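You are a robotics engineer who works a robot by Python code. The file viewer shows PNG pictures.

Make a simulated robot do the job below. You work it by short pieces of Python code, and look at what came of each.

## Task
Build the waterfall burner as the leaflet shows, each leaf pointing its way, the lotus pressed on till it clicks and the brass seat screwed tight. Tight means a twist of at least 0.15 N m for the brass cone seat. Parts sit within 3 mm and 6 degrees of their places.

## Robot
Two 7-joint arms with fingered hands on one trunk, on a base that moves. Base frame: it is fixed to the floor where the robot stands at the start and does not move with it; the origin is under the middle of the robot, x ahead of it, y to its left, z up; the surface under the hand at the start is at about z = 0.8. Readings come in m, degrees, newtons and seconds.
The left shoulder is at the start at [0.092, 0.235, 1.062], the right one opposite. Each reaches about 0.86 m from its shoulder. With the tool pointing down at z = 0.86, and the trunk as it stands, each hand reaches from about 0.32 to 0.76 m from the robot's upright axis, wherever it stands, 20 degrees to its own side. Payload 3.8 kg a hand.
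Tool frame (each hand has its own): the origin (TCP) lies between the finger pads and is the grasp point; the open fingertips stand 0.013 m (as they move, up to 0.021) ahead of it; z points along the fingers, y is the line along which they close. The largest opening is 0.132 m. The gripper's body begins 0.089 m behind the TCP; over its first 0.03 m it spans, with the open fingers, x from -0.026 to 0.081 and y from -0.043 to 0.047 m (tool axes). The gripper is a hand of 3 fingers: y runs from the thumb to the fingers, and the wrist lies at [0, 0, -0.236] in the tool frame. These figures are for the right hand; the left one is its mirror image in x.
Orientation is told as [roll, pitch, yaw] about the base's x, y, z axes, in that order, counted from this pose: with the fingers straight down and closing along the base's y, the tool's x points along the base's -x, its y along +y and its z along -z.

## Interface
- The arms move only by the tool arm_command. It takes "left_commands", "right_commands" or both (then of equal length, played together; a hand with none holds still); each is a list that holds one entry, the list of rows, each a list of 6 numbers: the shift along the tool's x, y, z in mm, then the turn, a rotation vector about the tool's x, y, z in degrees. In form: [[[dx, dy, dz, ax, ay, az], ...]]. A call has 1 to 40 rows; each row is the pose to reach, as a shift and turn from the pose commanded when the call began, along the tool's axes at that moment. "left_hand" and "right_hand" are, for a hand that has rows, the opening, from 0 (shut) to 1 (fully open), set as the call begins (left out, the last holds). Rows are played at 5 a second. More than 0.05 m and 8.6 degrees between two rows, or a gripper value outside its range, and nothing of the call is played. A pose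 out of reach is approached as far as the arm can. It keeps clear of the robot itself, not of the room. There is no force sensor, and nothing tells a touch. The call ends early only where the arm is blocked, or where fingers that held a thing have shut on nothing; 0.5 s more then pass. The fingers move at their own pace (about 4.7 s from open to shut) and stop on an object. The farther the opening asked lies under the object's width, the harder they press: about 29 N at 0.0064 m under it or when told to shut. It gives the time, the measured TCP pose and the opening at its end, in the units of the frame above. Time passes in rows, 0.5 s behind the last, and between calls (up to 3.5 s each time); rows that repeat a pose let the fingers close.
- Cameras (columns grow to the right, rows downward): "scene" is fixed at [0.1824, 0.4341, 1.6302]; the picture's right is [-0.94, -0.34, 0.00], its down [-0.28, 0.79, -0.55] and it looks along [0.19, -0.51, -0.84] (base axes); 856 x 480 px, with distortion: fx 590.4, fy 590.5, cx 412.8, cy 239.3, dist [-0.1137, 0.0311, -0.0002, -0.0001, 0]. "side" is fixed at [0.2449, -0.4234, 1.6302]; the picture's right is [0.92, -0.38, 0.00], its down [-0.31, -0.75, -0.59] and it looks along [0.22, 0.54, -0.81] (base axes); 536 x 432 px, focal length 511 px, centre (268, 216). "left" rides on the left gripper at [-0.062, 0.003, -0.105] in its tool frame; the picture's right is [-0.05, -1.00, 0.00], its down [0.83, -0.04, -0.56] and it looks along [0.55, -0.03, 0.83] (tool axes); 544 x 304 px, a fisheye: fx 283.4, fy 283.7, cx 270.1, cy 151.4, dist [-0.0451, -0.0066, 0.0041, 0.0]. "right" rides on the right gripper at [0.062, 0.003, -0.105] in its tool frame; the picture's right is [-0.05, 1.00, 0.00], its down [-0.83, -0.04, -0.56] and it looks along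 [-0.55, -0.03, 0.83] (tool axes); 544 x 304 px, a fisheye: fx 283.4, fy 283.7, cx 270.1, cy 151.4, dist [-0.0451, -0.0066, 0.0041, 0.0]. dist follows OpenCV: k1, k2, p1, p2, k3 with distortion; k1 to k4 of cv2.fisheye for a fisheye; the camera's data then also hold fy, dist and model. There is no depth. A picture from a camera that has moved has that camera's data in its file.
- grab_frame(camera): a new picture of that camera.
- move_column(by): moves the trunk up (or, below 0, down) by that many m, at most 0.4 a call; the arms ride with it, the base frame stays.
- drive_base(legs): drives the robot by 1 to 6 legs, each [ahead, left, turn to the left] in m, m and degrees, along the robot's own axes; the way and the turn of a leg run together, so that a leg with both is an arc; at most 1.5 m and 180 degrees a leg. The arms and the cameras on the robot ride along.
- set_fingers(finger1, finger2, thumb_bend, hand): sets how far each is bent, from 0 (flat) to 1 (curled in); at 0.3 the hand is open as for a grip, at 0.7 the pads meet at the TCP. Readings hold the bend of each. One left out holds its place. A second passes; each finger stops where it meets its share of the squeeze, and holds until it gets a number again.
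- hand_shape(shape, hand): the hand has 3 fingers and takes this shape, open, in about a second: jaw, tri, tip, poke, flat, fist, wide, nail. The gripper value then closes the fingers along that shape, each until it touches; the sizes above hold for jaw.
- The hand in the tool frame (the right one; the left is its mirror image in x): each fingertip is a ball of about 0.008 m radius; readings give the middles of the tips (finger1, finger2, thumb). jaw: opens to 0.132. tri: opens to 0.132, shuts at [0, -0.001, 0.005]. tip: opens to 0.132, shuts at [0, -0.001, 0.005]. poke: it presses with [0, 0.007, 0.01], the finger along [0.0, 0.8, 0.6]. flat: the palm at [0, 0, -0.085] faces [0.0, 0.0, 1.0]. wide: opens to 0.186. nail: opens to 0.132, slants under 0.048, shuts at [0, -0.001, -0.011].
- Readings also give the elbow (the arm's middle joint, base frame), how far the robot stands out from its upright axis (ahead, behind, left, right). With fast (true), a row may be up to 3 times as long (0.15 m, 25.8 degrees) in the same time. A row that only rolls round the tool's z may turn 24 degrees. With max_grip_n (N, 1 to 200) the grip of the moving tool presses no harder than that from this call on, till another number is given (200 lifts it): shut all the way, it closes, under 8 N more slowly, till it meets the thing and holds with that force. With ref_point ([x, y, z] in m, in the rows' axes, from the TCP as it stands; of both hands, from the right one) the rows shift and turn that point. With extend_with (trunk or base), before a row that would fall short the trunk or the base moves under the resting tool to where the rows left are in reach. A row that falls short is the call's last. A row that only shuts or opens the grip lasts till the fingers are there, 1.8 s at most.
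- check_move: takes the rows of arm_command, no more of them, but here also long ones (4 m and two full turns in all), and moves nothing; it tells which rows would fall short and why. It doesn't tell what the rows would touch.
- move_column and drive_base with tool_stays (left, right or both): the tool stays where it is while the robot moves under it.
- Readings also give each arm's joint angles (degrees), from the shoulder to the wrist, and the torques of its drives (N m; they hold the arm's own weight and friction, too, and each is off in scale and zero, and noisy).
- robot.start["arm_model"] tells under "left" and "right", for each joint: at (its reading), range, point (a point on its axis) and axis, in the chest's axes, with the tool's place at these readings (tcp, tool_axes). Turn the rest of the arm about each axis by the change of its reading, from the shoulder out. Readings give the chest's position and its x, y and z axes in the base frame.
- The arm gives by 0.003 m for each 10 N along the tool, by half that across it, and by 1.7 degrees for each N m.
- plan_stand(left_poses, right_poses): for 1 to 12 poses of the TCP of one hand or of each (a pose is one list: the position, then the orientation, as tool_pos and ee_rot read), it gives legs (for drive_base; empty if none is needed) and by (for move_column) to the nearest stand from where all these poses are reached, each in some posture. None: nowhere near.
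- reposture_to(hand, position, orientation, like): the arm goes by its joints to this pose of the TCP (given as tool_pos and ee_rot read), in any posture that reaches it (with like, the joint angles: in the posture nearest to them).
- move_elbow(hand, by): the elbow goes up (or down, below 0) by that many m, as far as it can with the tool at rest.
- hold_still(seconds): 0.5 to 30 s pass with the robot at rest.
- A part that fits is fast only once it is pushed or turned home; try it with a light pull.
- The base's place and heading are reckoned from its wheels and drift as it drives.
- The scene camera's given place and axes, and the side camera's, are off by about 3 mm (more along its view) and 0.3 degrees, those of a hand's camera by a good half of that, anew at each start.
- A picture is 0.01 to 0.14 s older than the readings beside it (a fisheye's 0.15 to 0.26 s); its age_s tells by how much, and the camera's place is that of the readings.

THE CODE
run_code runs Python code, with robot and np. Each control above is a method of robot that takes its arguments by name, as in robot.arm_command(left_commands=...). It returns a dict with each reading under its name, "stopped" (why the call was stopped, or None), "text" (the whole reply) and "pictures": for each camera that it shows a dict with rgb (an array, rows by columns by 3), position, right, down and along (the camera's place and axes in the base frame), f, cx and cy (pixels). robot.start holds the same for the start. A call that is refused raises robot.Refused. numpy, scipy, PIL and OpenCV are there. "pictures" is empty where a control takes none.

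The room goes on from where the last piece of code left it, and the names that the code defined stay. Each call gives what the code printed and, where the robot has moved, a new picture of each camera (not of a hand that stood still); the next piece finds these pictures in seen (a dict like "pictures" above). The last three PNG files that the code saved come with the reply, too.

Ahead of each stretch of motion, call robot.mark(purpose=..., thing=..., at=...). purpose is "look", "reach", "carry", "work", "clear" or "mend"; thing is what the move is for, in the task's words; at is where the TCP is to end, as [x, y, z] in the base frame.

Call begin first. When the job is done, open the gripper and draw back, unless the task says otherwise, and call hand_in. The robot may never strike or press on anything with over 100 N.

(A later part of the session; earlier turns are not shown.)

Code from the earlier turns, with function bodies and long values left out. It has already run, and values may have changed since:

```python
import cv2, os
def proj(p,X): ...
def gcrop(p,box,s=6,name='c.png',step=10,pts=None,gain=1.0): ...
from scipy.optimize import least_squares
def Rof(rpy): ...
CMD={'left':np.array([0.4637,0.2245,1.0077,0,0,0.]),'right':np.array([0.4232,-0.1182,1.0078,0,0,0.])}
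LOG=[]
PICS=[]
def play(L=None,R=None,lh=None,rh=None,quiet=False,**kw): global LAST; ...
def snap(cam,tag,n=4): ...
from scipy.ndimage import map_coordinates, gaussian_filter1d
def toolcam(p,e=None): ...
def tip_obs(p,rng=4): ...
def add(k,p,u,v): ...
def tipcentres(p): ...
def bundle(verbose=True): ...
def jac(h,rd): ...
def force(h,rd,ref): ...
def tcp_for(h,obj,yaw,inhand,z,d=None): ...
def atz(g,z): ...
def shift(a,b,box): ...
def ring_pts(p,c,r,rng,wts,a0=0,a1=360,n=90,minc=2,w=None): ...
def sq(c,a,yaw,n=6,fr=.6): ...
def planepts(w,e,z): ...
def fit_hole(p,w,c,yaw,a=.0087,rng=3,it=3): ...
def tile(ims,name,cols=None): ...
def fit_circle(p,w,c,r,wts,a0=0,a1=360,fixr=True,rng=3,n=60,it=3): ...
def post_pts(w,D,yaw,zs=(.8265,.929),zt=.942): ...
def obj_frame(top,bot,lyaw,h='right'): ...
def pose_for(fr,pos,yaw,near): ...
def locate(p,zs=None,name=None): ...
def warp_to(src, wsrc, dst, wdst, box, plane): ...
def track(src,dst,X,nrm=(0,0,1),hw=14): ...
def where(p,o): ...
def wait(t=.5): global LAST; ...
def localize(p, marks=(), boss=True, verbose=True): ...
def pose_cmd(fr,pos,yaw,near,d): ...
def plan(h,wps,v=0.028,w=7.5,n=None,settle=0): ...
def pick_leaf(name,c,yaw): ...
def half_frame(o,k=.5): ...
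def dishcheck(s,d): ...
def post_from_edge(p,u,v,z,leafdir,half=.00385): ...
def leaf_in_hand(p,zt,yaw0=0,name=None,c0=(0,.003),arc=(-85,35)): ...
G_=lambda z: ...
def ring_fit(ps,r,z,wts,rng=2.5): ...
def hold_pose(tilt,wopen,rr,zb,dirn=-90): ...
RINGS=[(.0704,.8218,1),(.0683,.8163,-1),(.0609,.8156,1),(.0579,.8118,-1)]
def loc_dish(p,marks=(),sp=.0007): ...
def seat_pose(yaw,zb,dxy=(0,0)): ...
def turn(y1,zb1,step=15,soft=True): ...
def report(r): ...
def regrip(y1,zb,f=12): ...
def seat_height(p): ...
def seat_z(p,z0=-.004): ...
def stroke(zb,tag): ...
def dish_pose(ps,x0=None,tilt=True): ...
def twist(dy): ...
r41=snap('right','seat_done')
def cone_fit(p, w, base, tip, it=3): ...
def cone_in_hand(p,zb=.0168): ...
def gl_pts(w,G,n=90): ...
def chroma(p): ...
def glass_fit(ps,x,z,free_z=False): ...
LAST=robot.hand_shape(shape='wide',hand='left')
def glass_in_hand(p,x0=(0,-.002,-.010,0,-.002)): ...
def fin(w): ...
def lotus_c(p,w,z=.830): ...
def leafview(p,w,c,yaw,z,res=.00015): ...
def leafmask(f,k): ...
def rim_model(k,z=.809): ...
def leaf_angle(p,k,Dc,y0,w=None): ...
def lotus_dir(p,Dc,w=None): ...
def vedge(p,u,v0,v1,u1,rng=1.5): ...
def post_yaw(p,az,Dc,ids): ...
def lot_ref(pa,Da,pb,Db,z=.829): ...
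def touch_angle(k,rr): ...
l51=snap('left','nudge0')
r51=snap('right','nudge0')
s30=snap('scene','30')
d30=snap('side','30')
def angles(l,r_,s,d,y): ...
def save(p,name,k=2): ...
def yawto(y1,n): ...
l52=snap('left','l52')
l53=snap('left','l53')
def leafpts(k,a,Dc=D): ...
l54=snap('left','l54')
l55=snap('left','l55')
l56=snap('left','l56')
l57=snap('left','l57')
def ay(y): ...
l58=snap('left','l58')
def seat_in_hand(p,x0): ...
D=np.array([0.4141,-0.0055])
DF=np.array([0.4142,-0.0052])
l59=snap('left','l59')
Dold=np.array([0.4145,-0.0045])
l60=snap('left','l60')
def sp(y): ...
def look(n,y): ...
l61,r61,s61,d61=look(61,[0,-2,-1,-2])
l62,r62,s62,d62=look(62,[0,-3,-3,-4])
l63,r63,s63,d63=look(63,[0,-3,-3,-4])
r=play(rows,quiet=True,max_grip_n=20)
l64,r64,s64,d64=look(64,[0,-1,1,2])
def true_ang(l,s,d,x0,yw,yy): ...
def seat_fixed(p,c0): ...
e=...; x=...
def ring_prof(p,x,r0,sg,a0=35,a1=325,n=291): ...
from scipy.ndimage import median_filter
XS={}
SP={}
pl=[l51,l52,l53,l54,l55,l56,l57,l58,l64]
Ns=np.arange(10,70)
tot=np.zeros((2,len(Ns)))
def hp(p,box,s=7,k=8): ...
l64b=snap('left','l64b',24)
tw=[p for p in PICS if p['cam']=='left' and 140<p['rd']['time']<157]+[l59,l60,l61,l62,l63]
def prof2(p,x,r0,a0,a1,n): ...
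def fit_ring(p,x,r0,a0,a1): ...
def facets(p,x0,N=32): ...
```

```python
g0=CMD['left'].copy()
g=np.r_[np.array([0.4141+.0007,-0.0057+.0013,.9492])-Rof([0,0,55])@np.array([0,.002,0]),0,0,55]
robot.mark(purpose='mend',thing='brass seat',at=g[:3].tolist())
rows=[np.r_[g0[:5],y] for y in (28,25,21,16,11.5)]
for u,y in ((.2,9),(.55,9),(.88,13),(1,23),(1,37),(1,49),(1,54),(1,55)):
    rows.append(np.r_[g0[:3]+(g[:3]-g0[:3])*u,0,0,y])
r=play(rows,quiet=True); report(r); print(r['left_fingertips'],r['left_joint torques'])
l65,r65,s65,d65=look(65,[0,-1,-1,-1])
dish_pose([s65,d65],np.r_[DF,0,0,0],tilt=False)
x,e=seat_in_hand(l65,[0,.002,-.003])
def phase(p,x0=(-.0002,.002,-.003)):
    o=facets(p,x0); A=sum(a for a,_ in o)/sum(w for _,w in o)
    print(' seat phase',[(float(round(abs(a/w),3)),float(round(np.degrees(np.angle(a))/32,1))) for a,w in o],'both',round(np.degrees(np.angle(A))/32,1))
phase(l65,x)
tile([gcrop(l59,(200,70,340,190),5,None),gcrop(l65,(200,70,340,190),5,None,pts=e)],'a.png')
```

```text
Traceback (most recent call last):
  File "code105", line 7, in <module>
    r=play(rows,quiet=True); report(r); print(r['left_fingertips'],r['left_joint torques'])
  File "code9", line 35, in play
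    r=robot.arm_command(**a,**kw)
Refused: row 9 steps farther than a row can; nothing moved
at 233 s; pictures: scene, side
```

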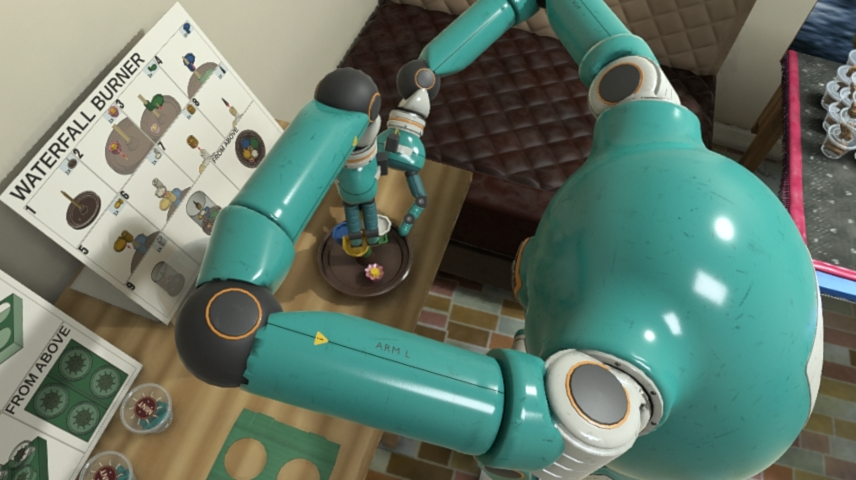

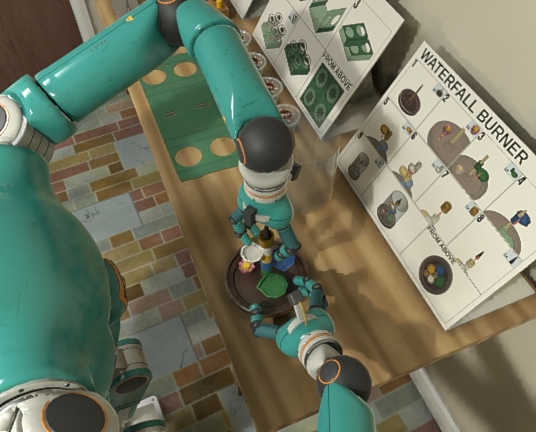

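```python
g0=CMD['left'].copy()
g=np.r_[np.array([0.4141+.0007,-0.0057+.0013,.9492])-Rof([0,0,50])@np.array([0,.002,0]),0,0,50]
robot.mark(purpose='mend',thing='brass seat',at=g[:3].tolist())
rows=[np.r_[g0[:5],y] for y in (28,25,21,16,11.5)]
for u,y in ((.2,9),(.55,9),(.88,13),(1,21),(1,29.3),(1,37.6),(1,45),(1,49.2),(1,50)):
    rows.append(np.r_[g0[:3]+(g[:3]-g0[:3])*u,0,0,y])
r=play(rows,quiet=True); report(r); print(r['left_fingertips'],r['left_joint torques'])
l65,r65,s65,d65=look(65,[0,-1,-1,-1])
dish_pose([s65,d65],np.r_[DF,0,0,0],tilt=False)
x,e=seat_in_hand(l65,[0,.002,-.003])
def phase(p,x0=(-.0002,.002,-.003)):
    o=facets(p,x0); A=sum(a for a,_ in o)/sum(w for _,w in o)
    print(' seat phase',[(float(round(abs(a/w),3)),float(round(np.degrees(np.angle(a))/32,1))) for a,w in o],'both',round(np.degrees(np.angle(A))/32,1))
phase(l65,x)
tile([gcrop(l59,(200,70,340,190),5,None),gcrop(l65,(200,70,340,190),5,None,pts=e)],'a.png')
```

```text
t 236.2 yaw 50.0 [-0.2, 0.0, 50.0] z 0.9507 err [ 0.3 -0.3  1.5] F [-0.4  1.1  1.4] tau7 -0.08 q7 49.6 w 0.0409 | right F [  2.8   2.3 -16.3]
[[-0.012, 0.0276, 0.0051], [0.0121, 0.0287, 0.0052], [0.0001, -0.0295, 0.0039]] [15.47, 4.06, 5.47, -1.7, 0.06, 0.17, -0.08]
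l65 d [-0.26 -0.75 -0.14] [-0.03  0.13 -0.02]
r65 d [ 0.22 -0.78  4.97] [0.04 0.08 0.1 ]
 left  ['blue -0.8 (dir -1.9, hub -0.9,-0.7, n96)', 'yellow -0.8 (dir -0.8, hub -0.0,-0.8, n97)']
 right ['green -0.1 (dir 0.3, hub 0.3,0.1, n105)', 'blue -1.8 (dir -4.1, hub -1.8,-1.4, n73)'] dish turn (np.float64(1.73), np.float64(-2.77), np.float64(0.99))
 scene ['yellow -1.7 (dir -1.6, hub -0.1,-0.8, n92)', 'white -2.0 (dir -1.4, hub -0.3,-0.3, n42)'] side ['green 0.7 (dir 1.1, hub 0.3,-0.3, n95)', 'blue -4.4 (dir -6.1, hub -0.6,-1.1, n103)', 'white -0.2 (dir 0.9, hub 0.1,-0.6, n82)']
true dish turn (np.float64(0.37), np.float64(-2.4), np.float64(0.98)) [1.35 0.73 0.97]
dish at [ 0.4147 -0.006 ] dz -0.0 tilt [-0. -0.]
l65 seat top in tool [ 0.81  1.64 -3.48] 97 0.56
 seat phase [(0.009, 4.3), (0.004, -3.8)] both -4.8
at 236 s; pictures: scene, left, side, a.png
```

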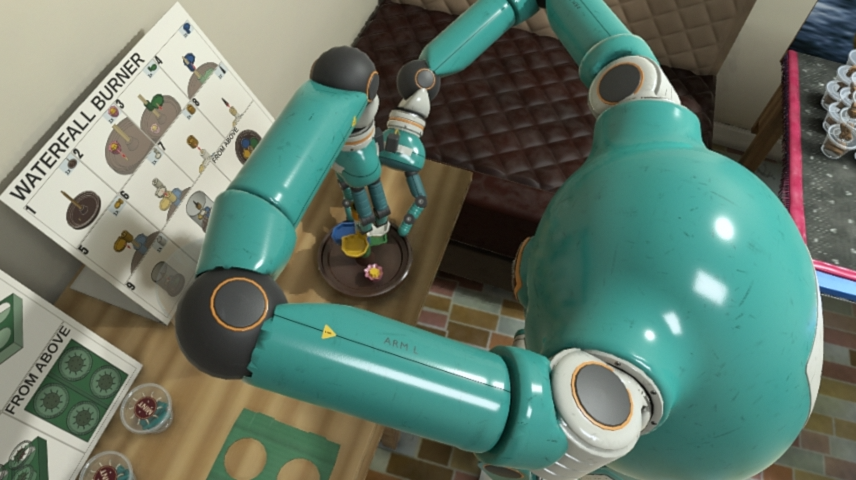

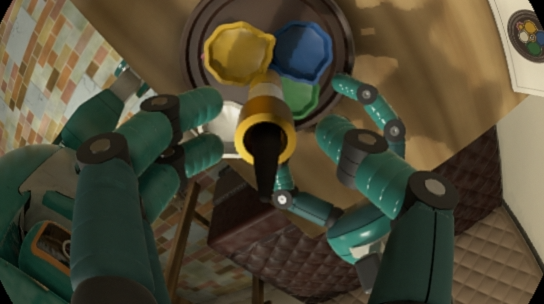

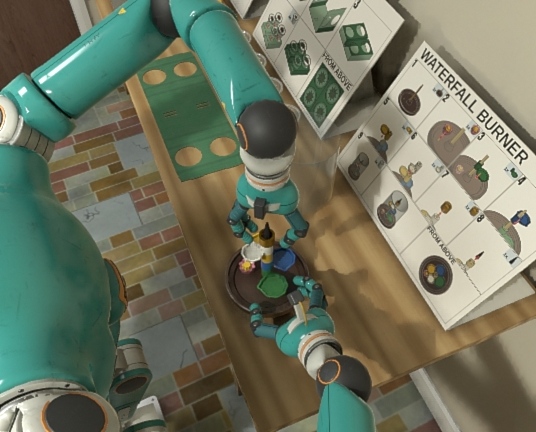

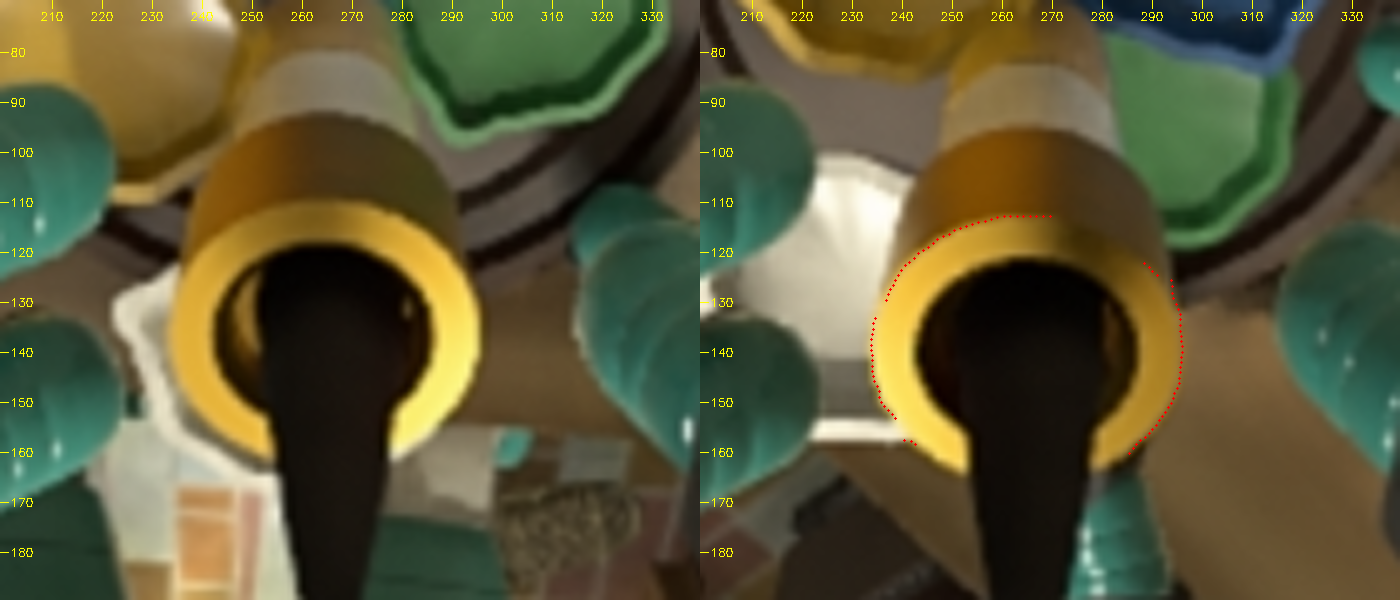

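```python
D=np.array([0.4146,-0.0063]); DF=np.array([0.4147,-0.0060])
g=CMD['left'].copy(); g[:3]+=Rof(g[3:])@np.array([.0009,-.0007,0])
robot.mark(purpose='work',thing='brass seat',at=g[:3].tolist())
r=play([g]*7,lh=0,max_grip_n=29,quiet=True); report(r); print(r['left_fingertips'])
SC=CMD['left'][:3]+Rof(CMD['left'][3:])@np.array([0,.002,0]); RB=l59['rd']
def step(dy,n=2,gain=.00015):
    global SC
    F,_=force('left',LAST,RB); SC=SC+np.r_[np.clip(-F[:2]*gain,-.0007,.0007),dy/360*.001]
    y0=CMD['left'][5]; r=play([sp(y0+dy*k/n) for k in range(1,n+1)],quiet=True); report(r); print('  ',r['left_fingertips'])
    l=snap('left','tw2'); q=snap('right','tw2'); phase(l); print('   dish in right cam',shift(r65,q,(210,5,258,50)),shift(r65,q,(200,140,360,200)),shift(r65,q,(250,0,300,50)))
    return r
if LAST['left_width']<.02:
    step(-13); step(-12)
```

```text
t 237.9 yaw 50.0 [-0.1, -0.2, 49.9] z 0.9495 err [1.  0.3 0.3] F [-0.9  0.4  1.8] tau7 -0.05 q7 49.5 w 0.0185 | right F [  1.9  -0.9 -13.4]
[[-0.0123, 0.0164, 0.0046], [0.0123, 0.0159, 0.0037], [0.0003, -0.0156, 0.0036]]
t 238.7 yaw 37.0 [0.0, -0.2, 37.1] z 0.951 err [ 0.2 -0.6  1.8] F [-0.4  2.   0.9] tau7 -0.22 q7 37.5 w 0.018 | right F [  2.9   1.7 -16.2]
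   [[-0.0123, 0.0164, 0.0046], [0.0123, 0.0159, 0.0037], [0.0003, -0.0156, 0.0036]]
 seat phase [(0.038, -1.7), (0.008, 4.5)] both -2.5
   dish in right cam [0.42 0.11 1.  ] [0.06 0.33 0.99] [0.46 0.12 0.99]
t 239.4 yaw 25.0 [0.3, 0.0, 25.4] z 0.9489 err [-1.3 -2.7 -0.2] F [3.6 1.3 1.1] tau7 -0.29 q7 25.9 w 0.0167 | right F [  2.3   1.1 -15.9]
   [[-0.0125, 0.0167, 0.0044], [0.0121, 0.0143, 0.0041], [0.0001, -0.0145, 0.0031]]
 seat phase [(0.01, 3.9), (0.015, -3.5)] both -4.3
   dish in right cam [1.23 0.2  0.99] [0.44 0.47 0.99] [1.32 0.26 0.99]
at 239 s; pictures: scene, left, side
```

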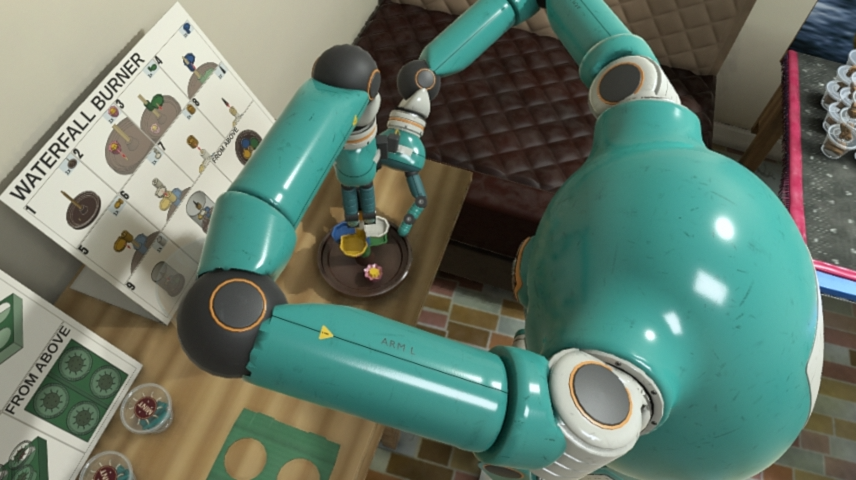

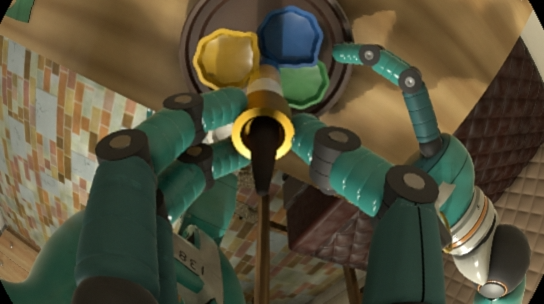

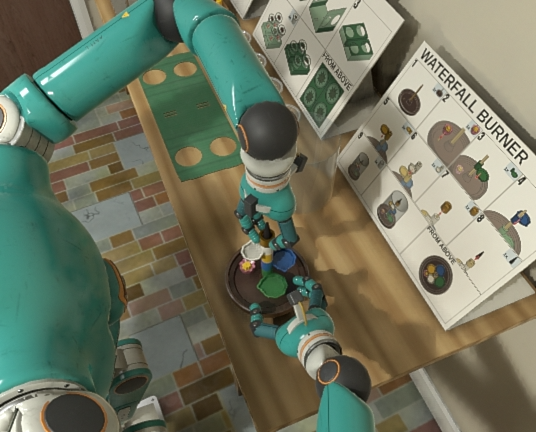

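```python
for k in range(3):
    r=step(-12); q=PICS[-1]; l=PICS[-2]; x,_=seat_in_hand(l,[0,.003,-.003])
    if r['left_joint torques'][6]<-.45 or np.abs(shift(r65,q,(250,0,300,50))[:2]).max()>3 or r['left_width']<.0145 or abs(x[0])>.0025: print('stop'); break
l66,r66,s66,d66=look(66,[-2,-5,-6,-7]); dish_pose([s66,d66],np.r_[DF,0,0,0],tilt=False)
tile([gcrop(l60,(200,70,340,190),5,None),gcrop(l66,(200,70,340,190),5,None)],'a.png')
```

```text
t 240.2 yaw 13.0 [0.1, 0.1, 13.4] z 0.9499 err [-1.8  0.4  0.8] F [1.1 1.7 2.5] tau7 -0.32 q7 14.6 w 0.0167 | right F [  2.9   3.7 -17.6]
   [[-0.0122, 0.0182, 0.0054], [0.0128, 0.0126, 0.0036], [0.0001, -0.0145, 0.0031]]
 seat phase [(0.013, -0.9), (0.013, -2.5)] both -2.0
   dish in right cam [1.65 0.14 0.99] [0.55 0.23 0.99] [1.65 0.18 0.99]
tw2 seat top in tool [-2.57  2.69 -3.78] 97 0.54
stop
l66 d [-2.37 -1.41  0.27] [-0.1   0.16 -0.01]
r66 d [-0.63 -0.42  5.63] [0.07 0.18 0.11]
 left  ['blue -7.5 (dir -8.5, hub -1.3,-0.5, n91)', 'yellow -8.7 (dir -8.3, hub -0.3,-0.5, n68)']
 right ['green -2.8 (dir -2.9, hub -0.0,1.4, n104)', 'blue -5.5 (dir -5.6, hub -2.1,0.1, n74)'] dish turn (np.float64(0.41), np.float64(-2.0), np.float64(0.98))
 scene ['yellow -7.1 (dir -7.1, hub -0.0,-0.0, n85)', 'white -8.1 (dir -7.6, hub -0.1,-0.3, n60)'] side ['green -1.7 (dir -1.4, hub 0.3,0.4, n93)', 'blue -7.4 (dir -8.4, hub -0.5,-0.6, n93)', 'white -5.8 (dir -5.9, hub 0.2,0.0, n76)']
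true dish turn (np.float64(-1.33), np.float64(-0.76), np.float64(0.98)) [2.67 0.73 0.92]
dish at [ 0.4152 -0.0062] dz -0.0 tilt [-0. -0.]
at 240 s; pictures: scene, left, side, a.png
```

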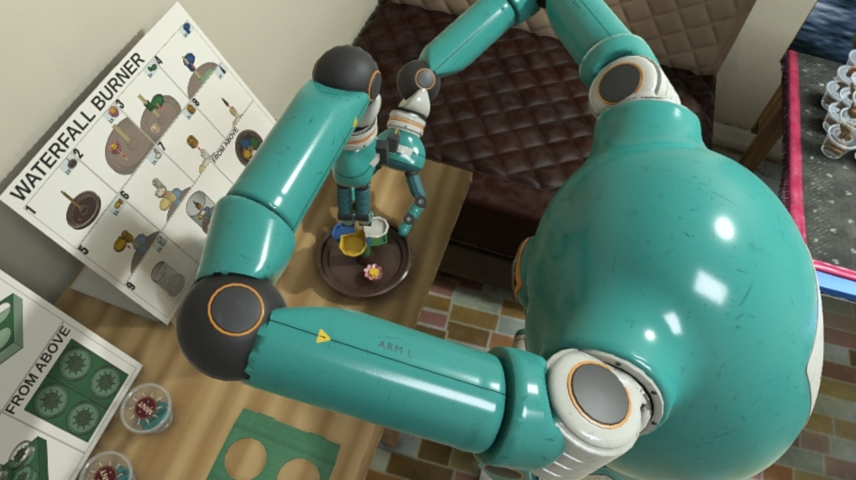

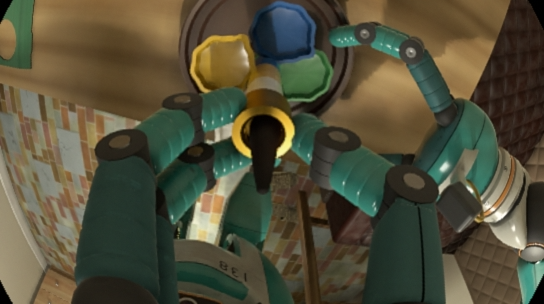

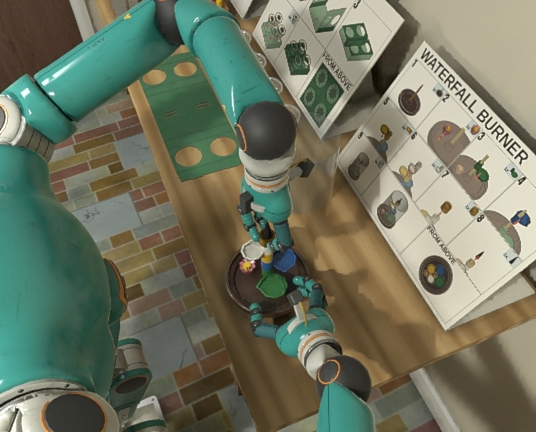

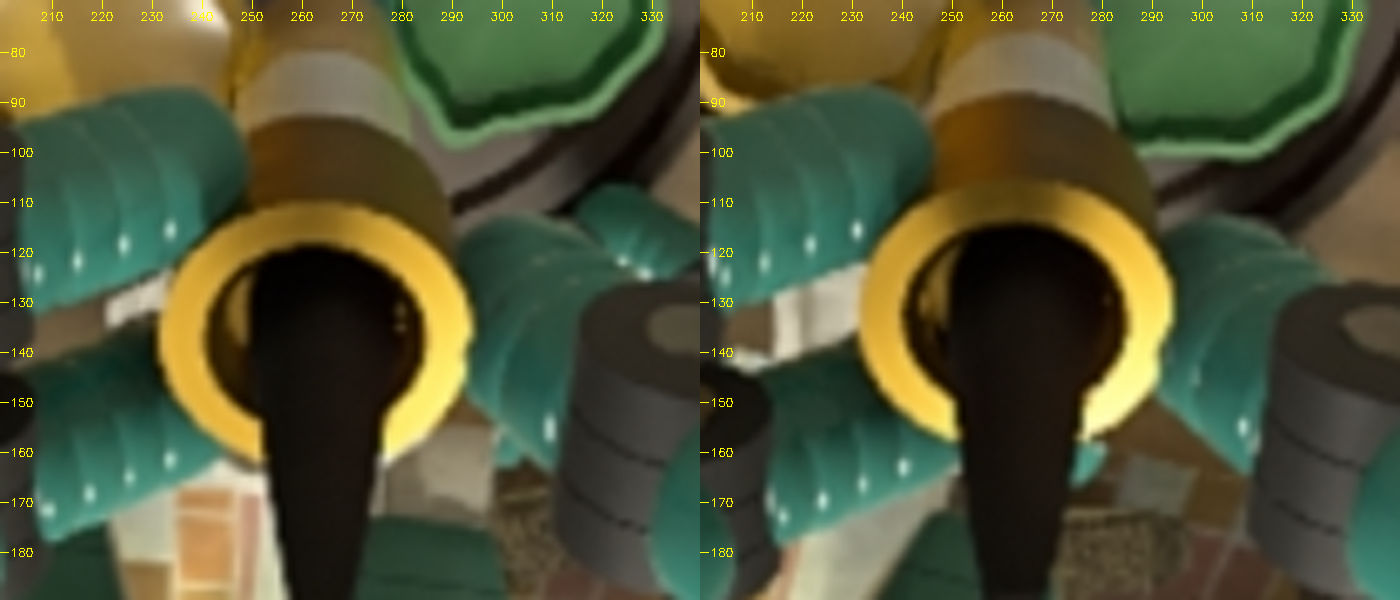

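```python
lx=snap('left','tw3',16); phase(lx,[-.0025,.0027,-.0035]); TW3=[lx]
for k in range(3):
    SC=SC+Rof(CMD['left'][3:])@np.array([-.0006,0,0])
    r=step(-5.6,2,0); q=PICS[-1]; l=snap('left','tw3',16); x,_=seat_in_hand(l,[-.002,.003,-.003]); phase(l,x); TW3.append(l)
    if r['left_joint torques'][6]<-.45 or np.abs(shift(r65,q,(250,0,300,50))[:2]).max()>4 or r['left_width']<.0135 or abs(x[0])>.004: print('stop'); break
tile([gcrop(p,(215,80,325,180),4,None) for p in TW3],'a.png',4)
```

```text
seat phase [(0.012, -1.1), (0.013, -2.5)] both -2.0
t 241.1 yaw 7.4 [0.0, 0.0, 7.8] z 0.9498 err [-2.2  0.2  0.7] F [ 4.7 -0.4 -0.6] tau7 -0.33 q7 9.2 w 0.017 | right F [  2.7   2.7 -16.9]
   [[-0.0122, 0.0182, 0.0054], [0.0128, 0.0126, 0.0036], [0.0001, -0.0145, 0.0031]]
 seat phase [(0.022, -4.2), (0.011, 5.3)] both -5.0
   dish in right cam [2.01 0.37 0.99] [0.79 0.98 0.98] [2.09 0.51 0.99]
tw3 seat top in tool [-2.82  2.83 -3.91] 109 0.52
 seat phase [(0.022, -4.2), (0.011, 5.2)] both -5.0
t 241.8 yaw 1.8 [0.0, -0.1, 2.4] z 0.9499 err [-2.7  0.3  0.8] F [ 5.  -0.1  1.1] tau7 -0.36 q7 4.0 w 0.017 | right F [  1.6  -0.4 -14.1]
   [[-0.0122, 0.0182, 0.0054], [0.0128, 0.0126, 0.0036], [0.0001, -0.0145, 0.0031]]
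 seat phase [(0.01, 1.8), (0.006, -0.8)] both 0.3
   dish in right cam [2.19 0.42 0.99] [0.86 1.38 0.97] [2.33 0.6  0.99]
tw3 seat top in tool [-2.81  2.96 -3.71] 109 0.51
 seat phase [(0.01, 1.8), (0.006, -0.7)] both 0.5
t 242.7 yaw -3.8 [-0.2, 0.1, -3.2] z 0.9499 err [-2.9  0.6  0.8] F [ 5.  -0.7  1.2] tau7 -0.41 q7 -1.6 w 0.017 | right F [  1.6  -1.1 -14.3]
   [[-0.0122, 0.0182, 0.0054], [0.0128, 0.0126, 0.0036], [0.0001, -0.0145, 0.0031]]
 seat phase [(0.018, -2.1), (0.009, -2.7)] both -2.4
   dish in right cam [3.32 0.72 0.99] [1.74 2.34 0.96] [3.44 1.04 0.98]
tw3 seat top in tool [-2.89  3.   -3.68] 117 0.52
 seat phase [(0.018, -2.1), (0.008, -2.7)] both -2.4
at 243 s; pictures: scene, left, side, a.png
```

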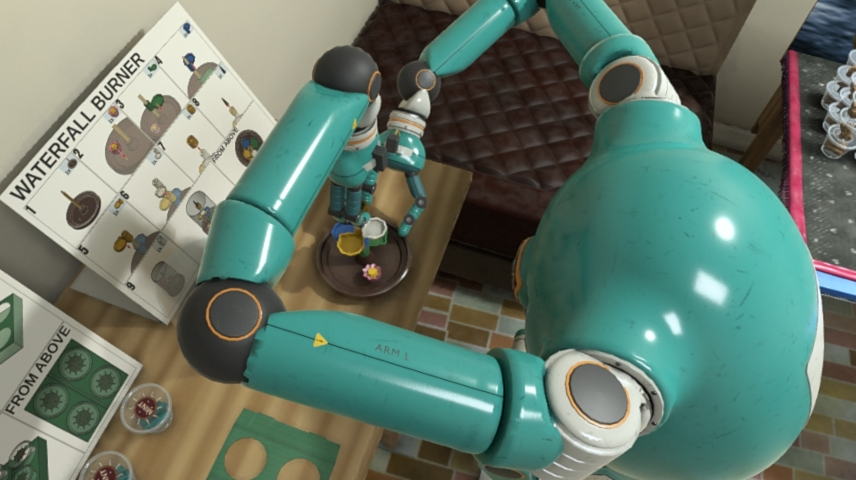

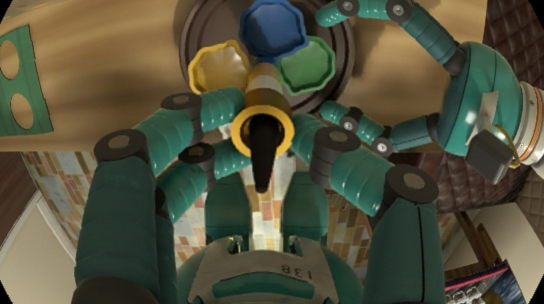

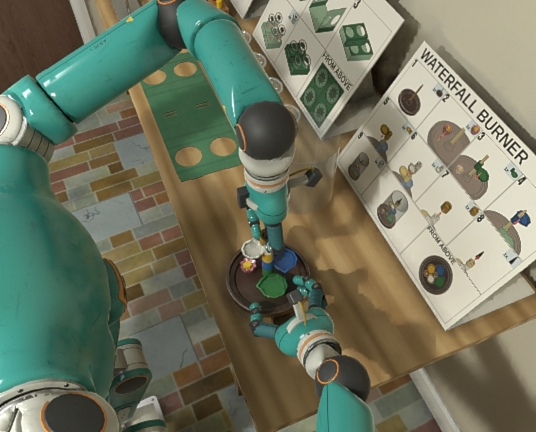

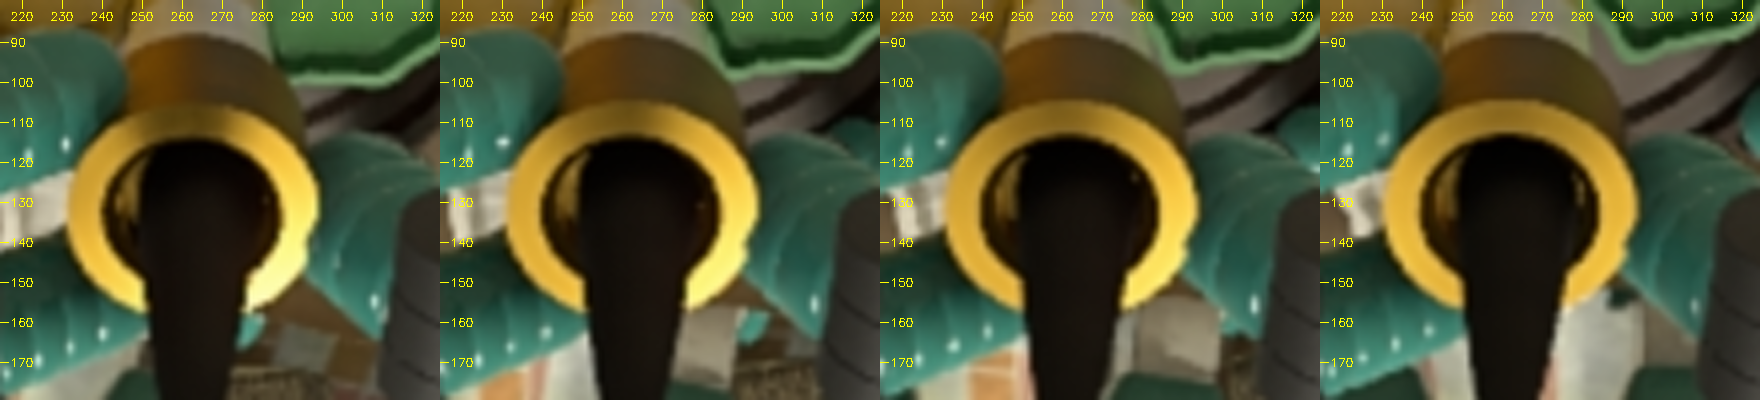

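```python
def lean(l,x0=(-.0028,.003,-.0037),pr=True):
    t=toolcam(l); x,_=seat_in_hand(l,x0); x=planepts(t,proj(t,x[None]),l['cmd'][2]+.0004-.953)[0]
    c=np.array([x[0],x[1]]); zt=x[2]+.953
    for it in range(5):
        ES=[(r_,zt-z,ring_pts(l,[*c,zt-z],r_,[4,3,2,1.25,1.25][it],[sg*.33]*3,n=180,minc=2.5,w=t)) for r_,z,sg in RINGS]
        c=least_squares(lambda y:np.concatenate([np.tanh((np.hypot(*(planepts(t,e,z)[:,:2]-y).T)-r_)/(.002 if it<2 else .0006)) for r_,z,e in ES if len(e)]),c,x_scale=.001).x
    v=Rof([0,0,l['cmd'][5]])@np.r_[x[:2]-c,0]; S=l['cmd'][:3]+Rof(l['cmd'][3:])@x
    print('  lean mm',np.round(v[:2]*1000,1),'seat by cmd',np.round(S[:2],4),'dish by cmd',np.round(S[:2]-v[:2],4)); return v[:2]
for p in [l59,l60,l61,l62,l65,l66]+TW3[1:]: lean(p,(0,.002,-.003) if p['rd']['time']<238 else (-.0028,.003,-.0037))
s67=snap('scene','s67'); d67=snap('side','d67'); r67=snap('right','r67')
for s,d in ((s65,d65),(s66,d66),(s67,d67)): dish_pose([s,d],np.r_[DF,0,0,0],tilt=True)
tile([gcrop(p,(310,205,420,305),5,None) for p in (s63,s66,s67)]+[gcrop(p,(215,220,325,320),5,None) for p in (d63,d66,d67)],'a.png',3)
```

```text
l59 seat top in tool [-0.1   1.9  -2.45] 114 0.54
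  lean mm [-0.7 -1. ] seat by cmd [ 0.4154 -0.0038] dish by cmd [ 0.416  -0.0028]
l60 seat top in tool [-0.27  2.6  -3.27] 117 0.56
  lean mm [-1. -1.] seat by cmd [ 0.415  -0.0031] dish by cmd [ 0.416  -0.0021]
l61 seat top in tool [-0.47  2.58 -3.53] 107 0.56
  lean mm [-1.2 -0.7] seat by cmd [ 0.4151 -0.0031] dish by cmd [ 0.4163 -0.0025]
l62 seat top in tool [-0.37  2.62 -3.28] 109 0.54
  lean mm [-0.9 -0.2] seat by cmd [ 0.4152 -0.0031] dish by cmd [ 0.4161 -0.0029]
l65 seat top in tool [ 0.81  1.64 -3.48] 97 0.56
  lean mm [-0.2 -0.6] seat by cmd [ 0.4145 -0.0053] dish by cmd [ 0.4147 -0.0047]
l66 seat top in tool [-2.54  2.7  -3.69] 95 0.54
  lean mm [-0.9 -0. ] seat by cmd [ 0.4166 -0.0046] dish by cmd [ 0.4175 -0.0046]
tw3 seat top in tool [-2.81  2.83 -3.89] 109 0.53
  lean mm [-0.6 -0.3] seat by cmd [ 0.4174 -0.0046] dish by cmd [ 0.418  -0.0043]
tw3 seat top in tool [-2.83  2.97 -3.75] 109 0.51
  lean mm [-0.9  0.7] seat by cmd [ 0.4182 -0.0046] dish by cmd [ 0.4191 -0.0053]
tw3 seat top in tool [-2.88  3.   -3.67] 117 0.55
  lean mm [-1.   0.7] seat by cmd [ 0.419  -0.0048] dish by cmd [ 0.42   -0.0056]
dish at [ 0.4148 -0.0059] dz -0.38 tilt [-1.66 -1.43]
dish at [ 0.4153 -0.0061] dz -0.15 tilt [-1.67 -1.26]
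dish at [ 0.4165 -0.006 ] dz -0.48 tilt [-0.57 -0.71]
at 243 s; pictures: a.png
```

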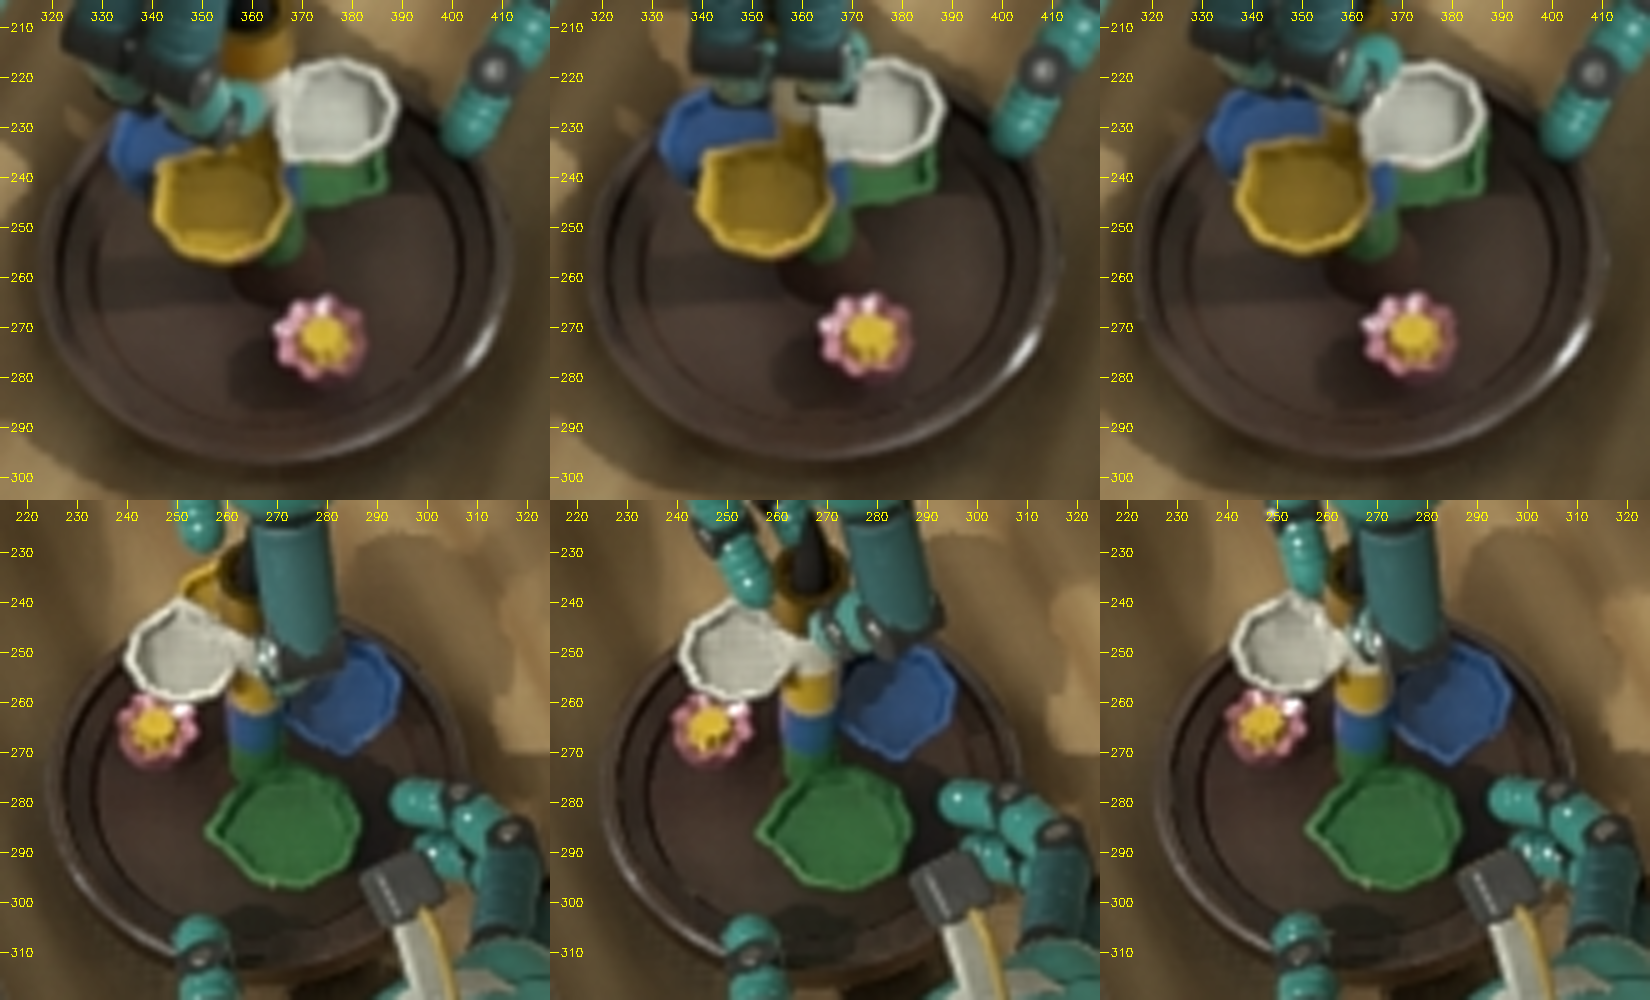

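```python
D=np.array([0.4163,-0.0063]); DF=np.array([0.4164,-0.0060])
l67=TW3[-1]; loc_dish(l67,[],.003); loc_dish(r67,[],.004)
angles(l67,r67,s67,d67,[-4,-8,-10,-11]); print(lot_ref(r41,Dold,r67,D))
for s,d,Dc in ((s30,d30,np.array([.4146,-.0042])),(s63,d63,np.array([.4142,-.0051])),(s65,d65,np.array([.4147,-.006])),(s66,d66,np.array([.4152,-.0062])),(s67,d67,DF)):
    print(s['tag'],lotus_dir(s,Dc),lotus_dir(d,Dc),lot_ref(s30,np.array([.4146,-.0042]),s,Dc))
tile([gcrop(p,(150,0,400,200),3,None,gain=1.3) for p in (r51,r65,r66,r67)],'a.png',2)
```

```text
tw3 d [-3.31 -0.61  0.19] [-0.07  0.13  0.  ]
r67 d [-0.    0.53  6.27] [0.23 0.31 0.04]
 left  ['blue -10.3 (dir -10.6, hub -1.1,0.0, n71)', 'yellow -11.8 (dir -11.6, hub -0.2,-0.1, n65)']
 right ['green -5.3 (dir -5.6, hub -0.0,1.8, n104)', 'blue -9.5 (dir -8.1, hub -1.6,1.1, n74)'] dish turn (np.float64(-2.76), np.float64(-2.27), np.float64(0.96))
 scene ['yellow -10.5 (dir -10.6, hub 0.1,0.2, n84)', 'white -12.8 (dir -12.4, hub -0.1,-0.2, n54)'] side ['green -5.0 (dir -4.8, hub 0.2,0.4, n93)', 'blue -10.8 (dir -11.0, hub -0.7,-0.0, n83)', 'white -11.3 (dir -11.5, hub -0.3,0.1, n74)']
(np.float64(-3.02), np.float64(0.31), np.float64(0.97))
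30 (np.float64(0.5), np.float64(40.8)) (np.float64(-0.2), np.float64(40.6)) (np.float64(0.0), np.float64(0.0), np.float64(1.0))
s63 (np.float64(-0.7), np.float64(40.2)) (np.float64(-1.5), np.float64(40.3)) (np.float64(-0.54), np.float64(-0.02), np.float64(0.99))
s65 (np.float64(-1.0), np.float64(40.6)) (np.float64(-1.6), np.float64(40.5)) (np.float64(-1.14), np.float64(-0.15), np.float64(0.98))
s66 (np.float64(-0.8), np.float64(41.2)) (np.float64(-0.8), np.float64(40.6)) (np.float64(-1.7), np.float64(0.1), np.float64(0.98))
s67 (np.float64(-2.6), np.float64(40.0)) (np.float64(-2.8), np.float64(40.7)) (np.float64(-2.46), np.float64(-0.24), np.float64(0.98))
at 243 s; pictures: a.png
```

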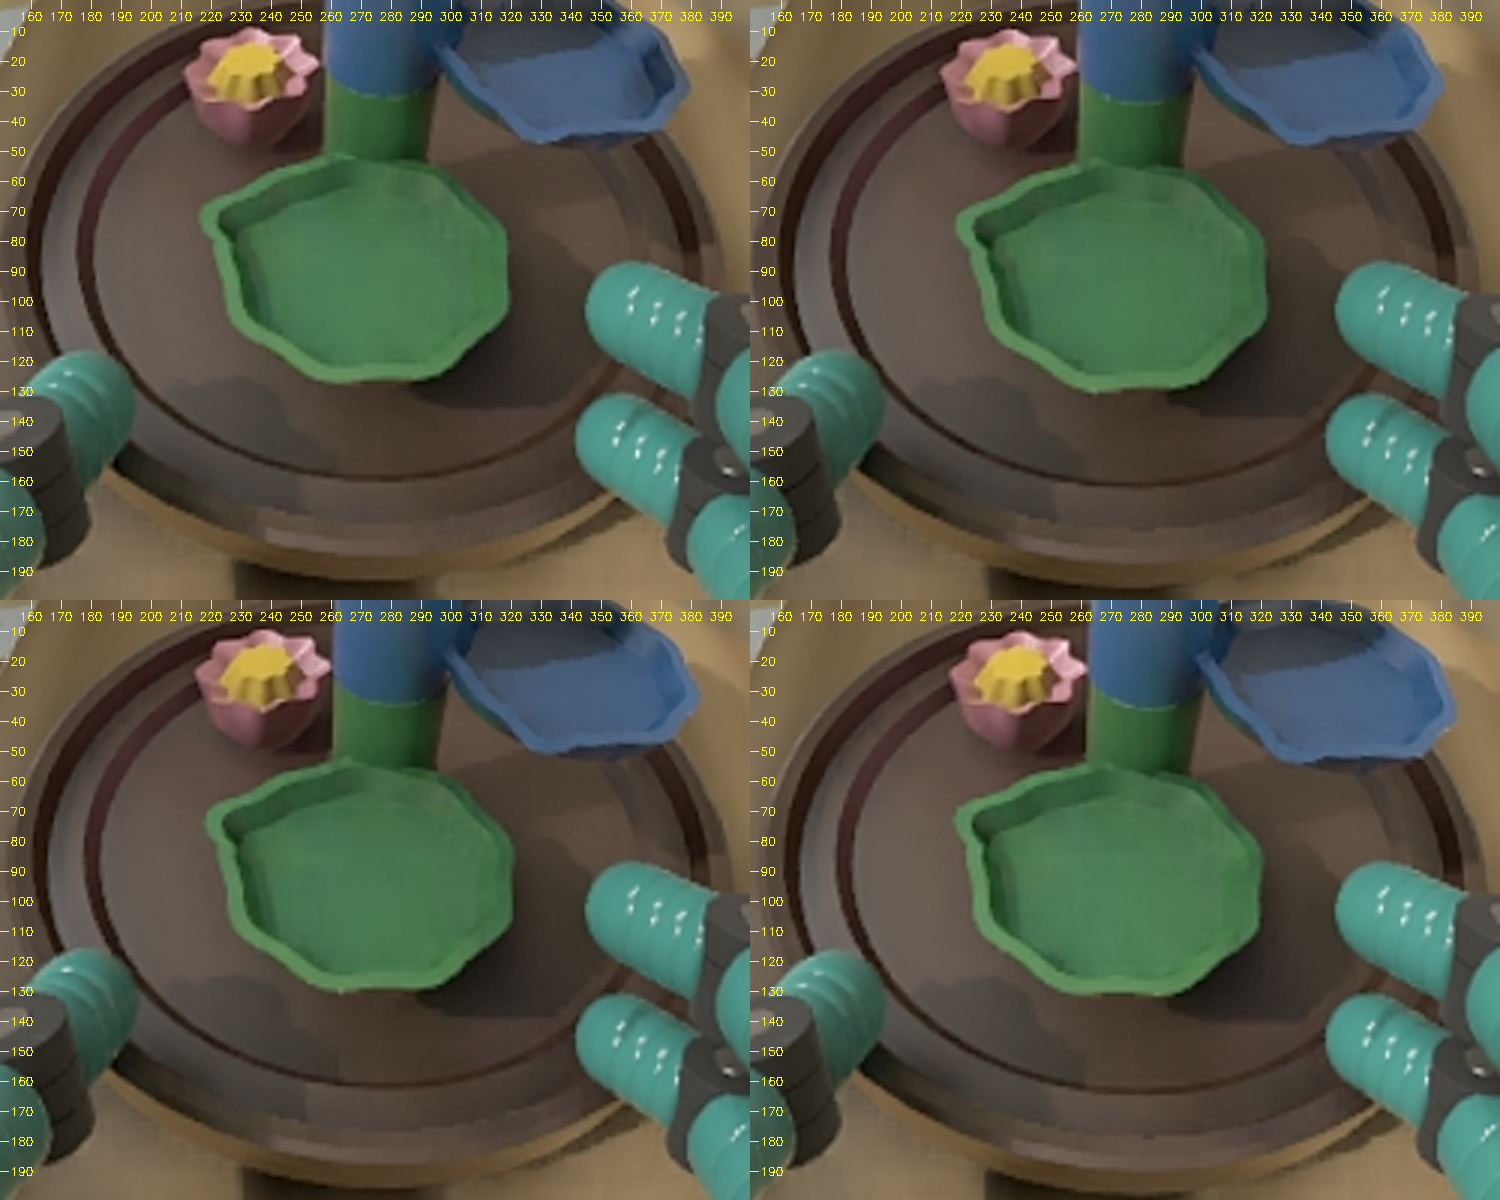

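```python
XI=np.array([-.0029,.003,0])
def sp(y): return np.r_[SC-Rof([0,0,y])@XI,0,0,y]
SC=CMD['left'][:3]+Rof(CMD['left'][3:])@XI
robot.mark(purpose='work',thing='brass seat',at=(CMD['left'][:3]+[-.0012,-.0005,-.002]).tolist())
SC=SC+[-.0012,-.0005,-.002]
for k in range(2):
    r=step(-7.5,3,0); q=PICS[-1]; l=PICS[-2]; v=lean(l,(-.003,.003,-.004))
    if r['left_joint torques'][6]<-.52 or np.abs(shift(r67,q,(250,0,300,50))[:2]).max()>3 or r['left_width']<.0135 or np.abs(v-[-.8,-.7]).max()>.0035+1: print('stop'); break
s68=snap('scene','s68'); d68=snap('side','d68'); dish_pose([s68,d68],np.r_[DF,0,0,0],tilt=False)
```

```text
t 243.6 yaw -11.3 [0.1, -0.3, -11.0] z 0.9484 err [-2.6  0.8  1.4] F [ 7.3 -2.2 -1.7] tau7 -0.19 q7 -8.7 w 0.0167 | right F [  1.3  -0.1 -15.4]
   [[-0.0121, 0.0188, 0.0052], [0.0119, 0.0093, 0.0036], [0.0001, -0.0145, 0.0031]]
 seat phase [(0.025, 3.1), (0.015, 4.0)] both 3.3
   dish in right cam [3.81 0.74 0.99] [2.08 2.24 0.96] [3.97 1.09 0.98]
tw2 seat top in tool [-4.72  3.06 -4.31] 107 0.5
  lean mm [0.5 0.4] seat by cmd [ 0.4204 -0.0058] dish by cmd [ 0.4199 -0.0061]
t 244.6 yaw -18.8 [0.4, -0.1, -18.4] z 0.9478 err [-2.2 -0.4  0.8] F [ 6.  -3.2 -3.1] tau7 -0.26 q7 -16.1 w 0.0162 | right F [  0.6  -4.  -14. ]
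   [[-0.0121, 0.0188, 0.0052], [0.0128, 0.01, 0.0032], [0.0005, -0.0137, 0.0033]]
 seat phase [(0.018, -2.5), (0.01, -3.7)] both -2.6
   dish in right cam [6.17 1.32 0.98] [3.77 3.86 0.93] [6.22 1.7  0.98]
tw2 seat top in tool [-5.37  3.09 -4.56] 114 0.52
  lean mm [0.5 0.5] seat by cmd [ 0.4208 -0.0062] dish by cmd [ 0.4203 -0.0068]
dish at [ 0.418  -0.0059] dz -0.0 tilt [ 0. -0.]
at 245 s; pictures: scene, left, side
```

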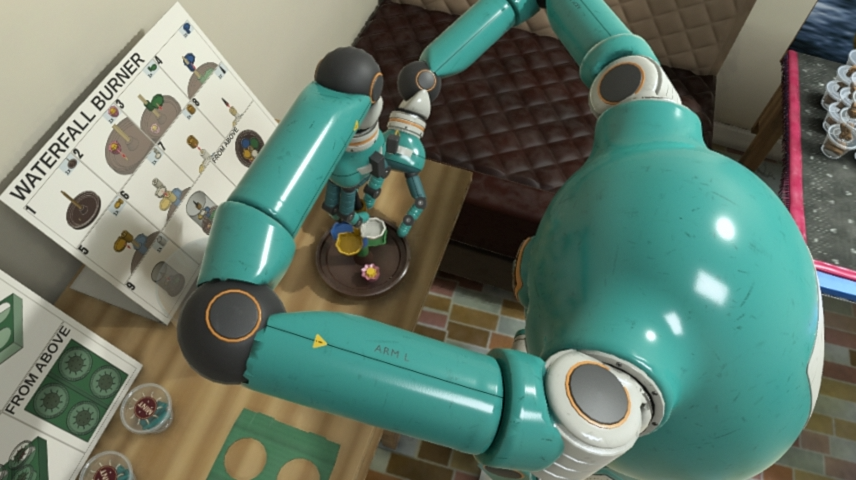

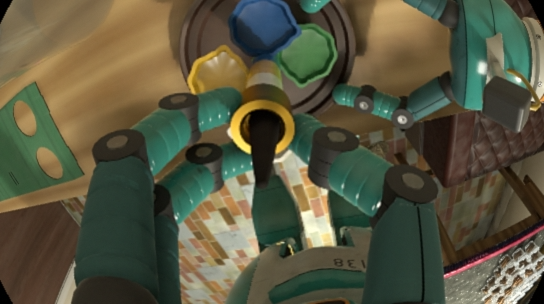

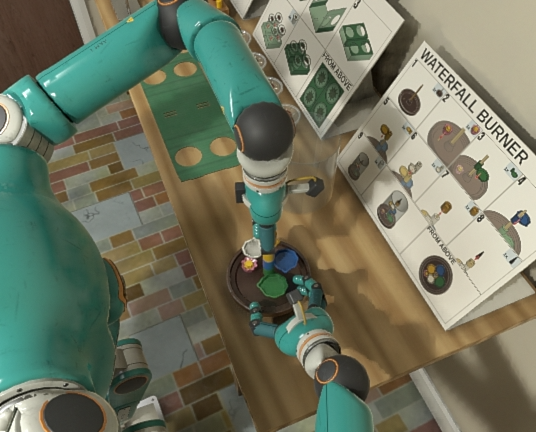

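```python
T2=[p for p in PICS if p['tag']=='tw2']; la,ra,lb,rb=T2[-4:]
for l,q,Dn in ((la,ra,[.4166,-.0063]),(lb,rb,[.4179,-.0062])):
    D=np.array(Dn); loc_dish(l,[],.003); loc_dish(q,[],.004)
    print([leaf_angle(l,k,D,-10) for k in (1,2)]); print([leaf_angle(q,k,D,y) for k,y in ((0,-5),(1,-9))],lot_ref(r41,Dold,q,D))
DF=np.array([.4180,-.0059]); angles(lb,rb,s68,d68,[-6,-10,-11,-12]); print(lotus_dir(s68,DF),lotus_dir(d68,DF),lot_ref(s30,np.array([.4146,-.0042]),s68,DF))
tile([gcrop(p,(195,40,335,180),4,None) for p in (l67,la,lb)]+[gcrop(p,(205,0,392,140),3,None,gain=1.3) for p in (r67,ra,rb)],'a.png',3)
for rd,c in LOG[-10:]: print(rd['time'],c['left'][5],rd['left_joint torques'],rd['left_ee_rot'])
```

```text
tw2 d [-2.83  0.04  1.56] [-0.07  0.11  0.01]
tw2 d [0.01 0.44 6.38] [0.27 0.27 0.01]
['blue -11.1 (dir -11.4, hub -0.8,-0.0, n66)', 'yellow -12.9 (dir -13.2, hub 0.1,-0.2, n63)']
['green -5.4 (dir -5.8, hub -0.0,1.8, n104)', 'blue -9.4 (dir -8.2, hub -1.6,1.0, n75)'] (np.float64(-3.26), np.float64(0.36), np.float64(0.97))
tw2 d [-2.22  0.34  1.31] [ 0.09  0.03 -0.01]
tw2 d [0.22 1.39 6.47] [0.27 0.27 0.01]
['blue -11.8 (dir -12.3, hub -0.9,-0.1, n62)', 'yellow -13.5 (dir -13.8, hub 0.1,-0.4, n58)']
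['green -6.5 (dir -6.7, hub 0.1,1.9, n104)', 'blue -10.5 (dir -9.1, hub -1.5,1.1, n76)'] (np.float64(-4.24), np.float64(0.31), np.float64(0.95))
 left  ['blue -11.8 (dir -12.3, hub -0.9,-0.1, n62)', 'yellow -13.5 (dir -13.8, hub 0.1,-0.4, n58)']
 right ['green -6.5 (dir -6.7, hub 0.1,1.9, n104)', 'blue -10.5 (dir -9.1, hub -1.5,1.1, n75)'] dish turn (np.float64(-5.53), np.float64(-3.39), np.float64(0.94))
 scene ['yellow -11.8 (dir -12.1, hub 0.2,0.2, n91)', 'white -13.7 (dir -13.7, hub -0.1,-0.0, n52)'] side ['green -5.8 (dir -5.7, hub 0.1,0.5, n89)', 'blue -12.8 (dir -13.3, hub -0.6,-0.2, n104)', 'white -13.2 (dir -13.1, hub -0.3,-0.0, n74)']
(np.float64(-4.3), np.float64(40.2)) (np.float64(-3.7), np.float64(40.6)) (np.float64(-3.73), np.float64(-0.05), np.float64(0.95))
236.2 50.0 [15.47, 4.06, 5.47, -1.7, 0.06, 0.17, -0.08] [-0.2, 0.0, 50.0]
237.9 50.0 [15.78, 3.36, 5.78, -1.65, 0.16, 0.02, -0.05] [-0.1, -0.2, 49.9]
238.7 37.0 [15.39, 3.57, 5.62, -0.74, 0.0, 0.4, -0.22] [0.0, -0.2, 37.1]
239.4 25.0 [15.87, 4.49, 5.23, -2.49, -0.91, 0.25, -0.29] [0.3, 0.0, 25.4]
240.2 13.0 [16.4, 3.84, 5.78, -1.6, -0.32, 0.35, -0.32] [0.1, 0.1, 13.4]
241.1 7.4 [15.68, 3.75, 5.14, -2.4, -1.19, -0.14, -0.33] [0.0, 0.0, 7.8]
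241.8 1.8000000000000007 [15.66, 4.05, 6.1, -2.62, -1.27, -0.04, -0.36] [0.0, -0.1, 2.4]
242.7 -3.799999999999999 [16.12, 4.61, 5.93, -2.35, -1.27, -0.2, -0.41] [-0.2, 0.1, -3.2]
243.6 -11.299999999999999 [15.29, 4.96, 5.24, -2.47, -1.82, -0.55, -0.19] [0.1, -0.3, -11.0]
244.6 -18.799999999999997 [14.89, 4.14, 5.02, -2.15, -1.53, -0.8, -0.26] [0.4, -0.1, -18.4]
at 245 s; pictures: a.png
```

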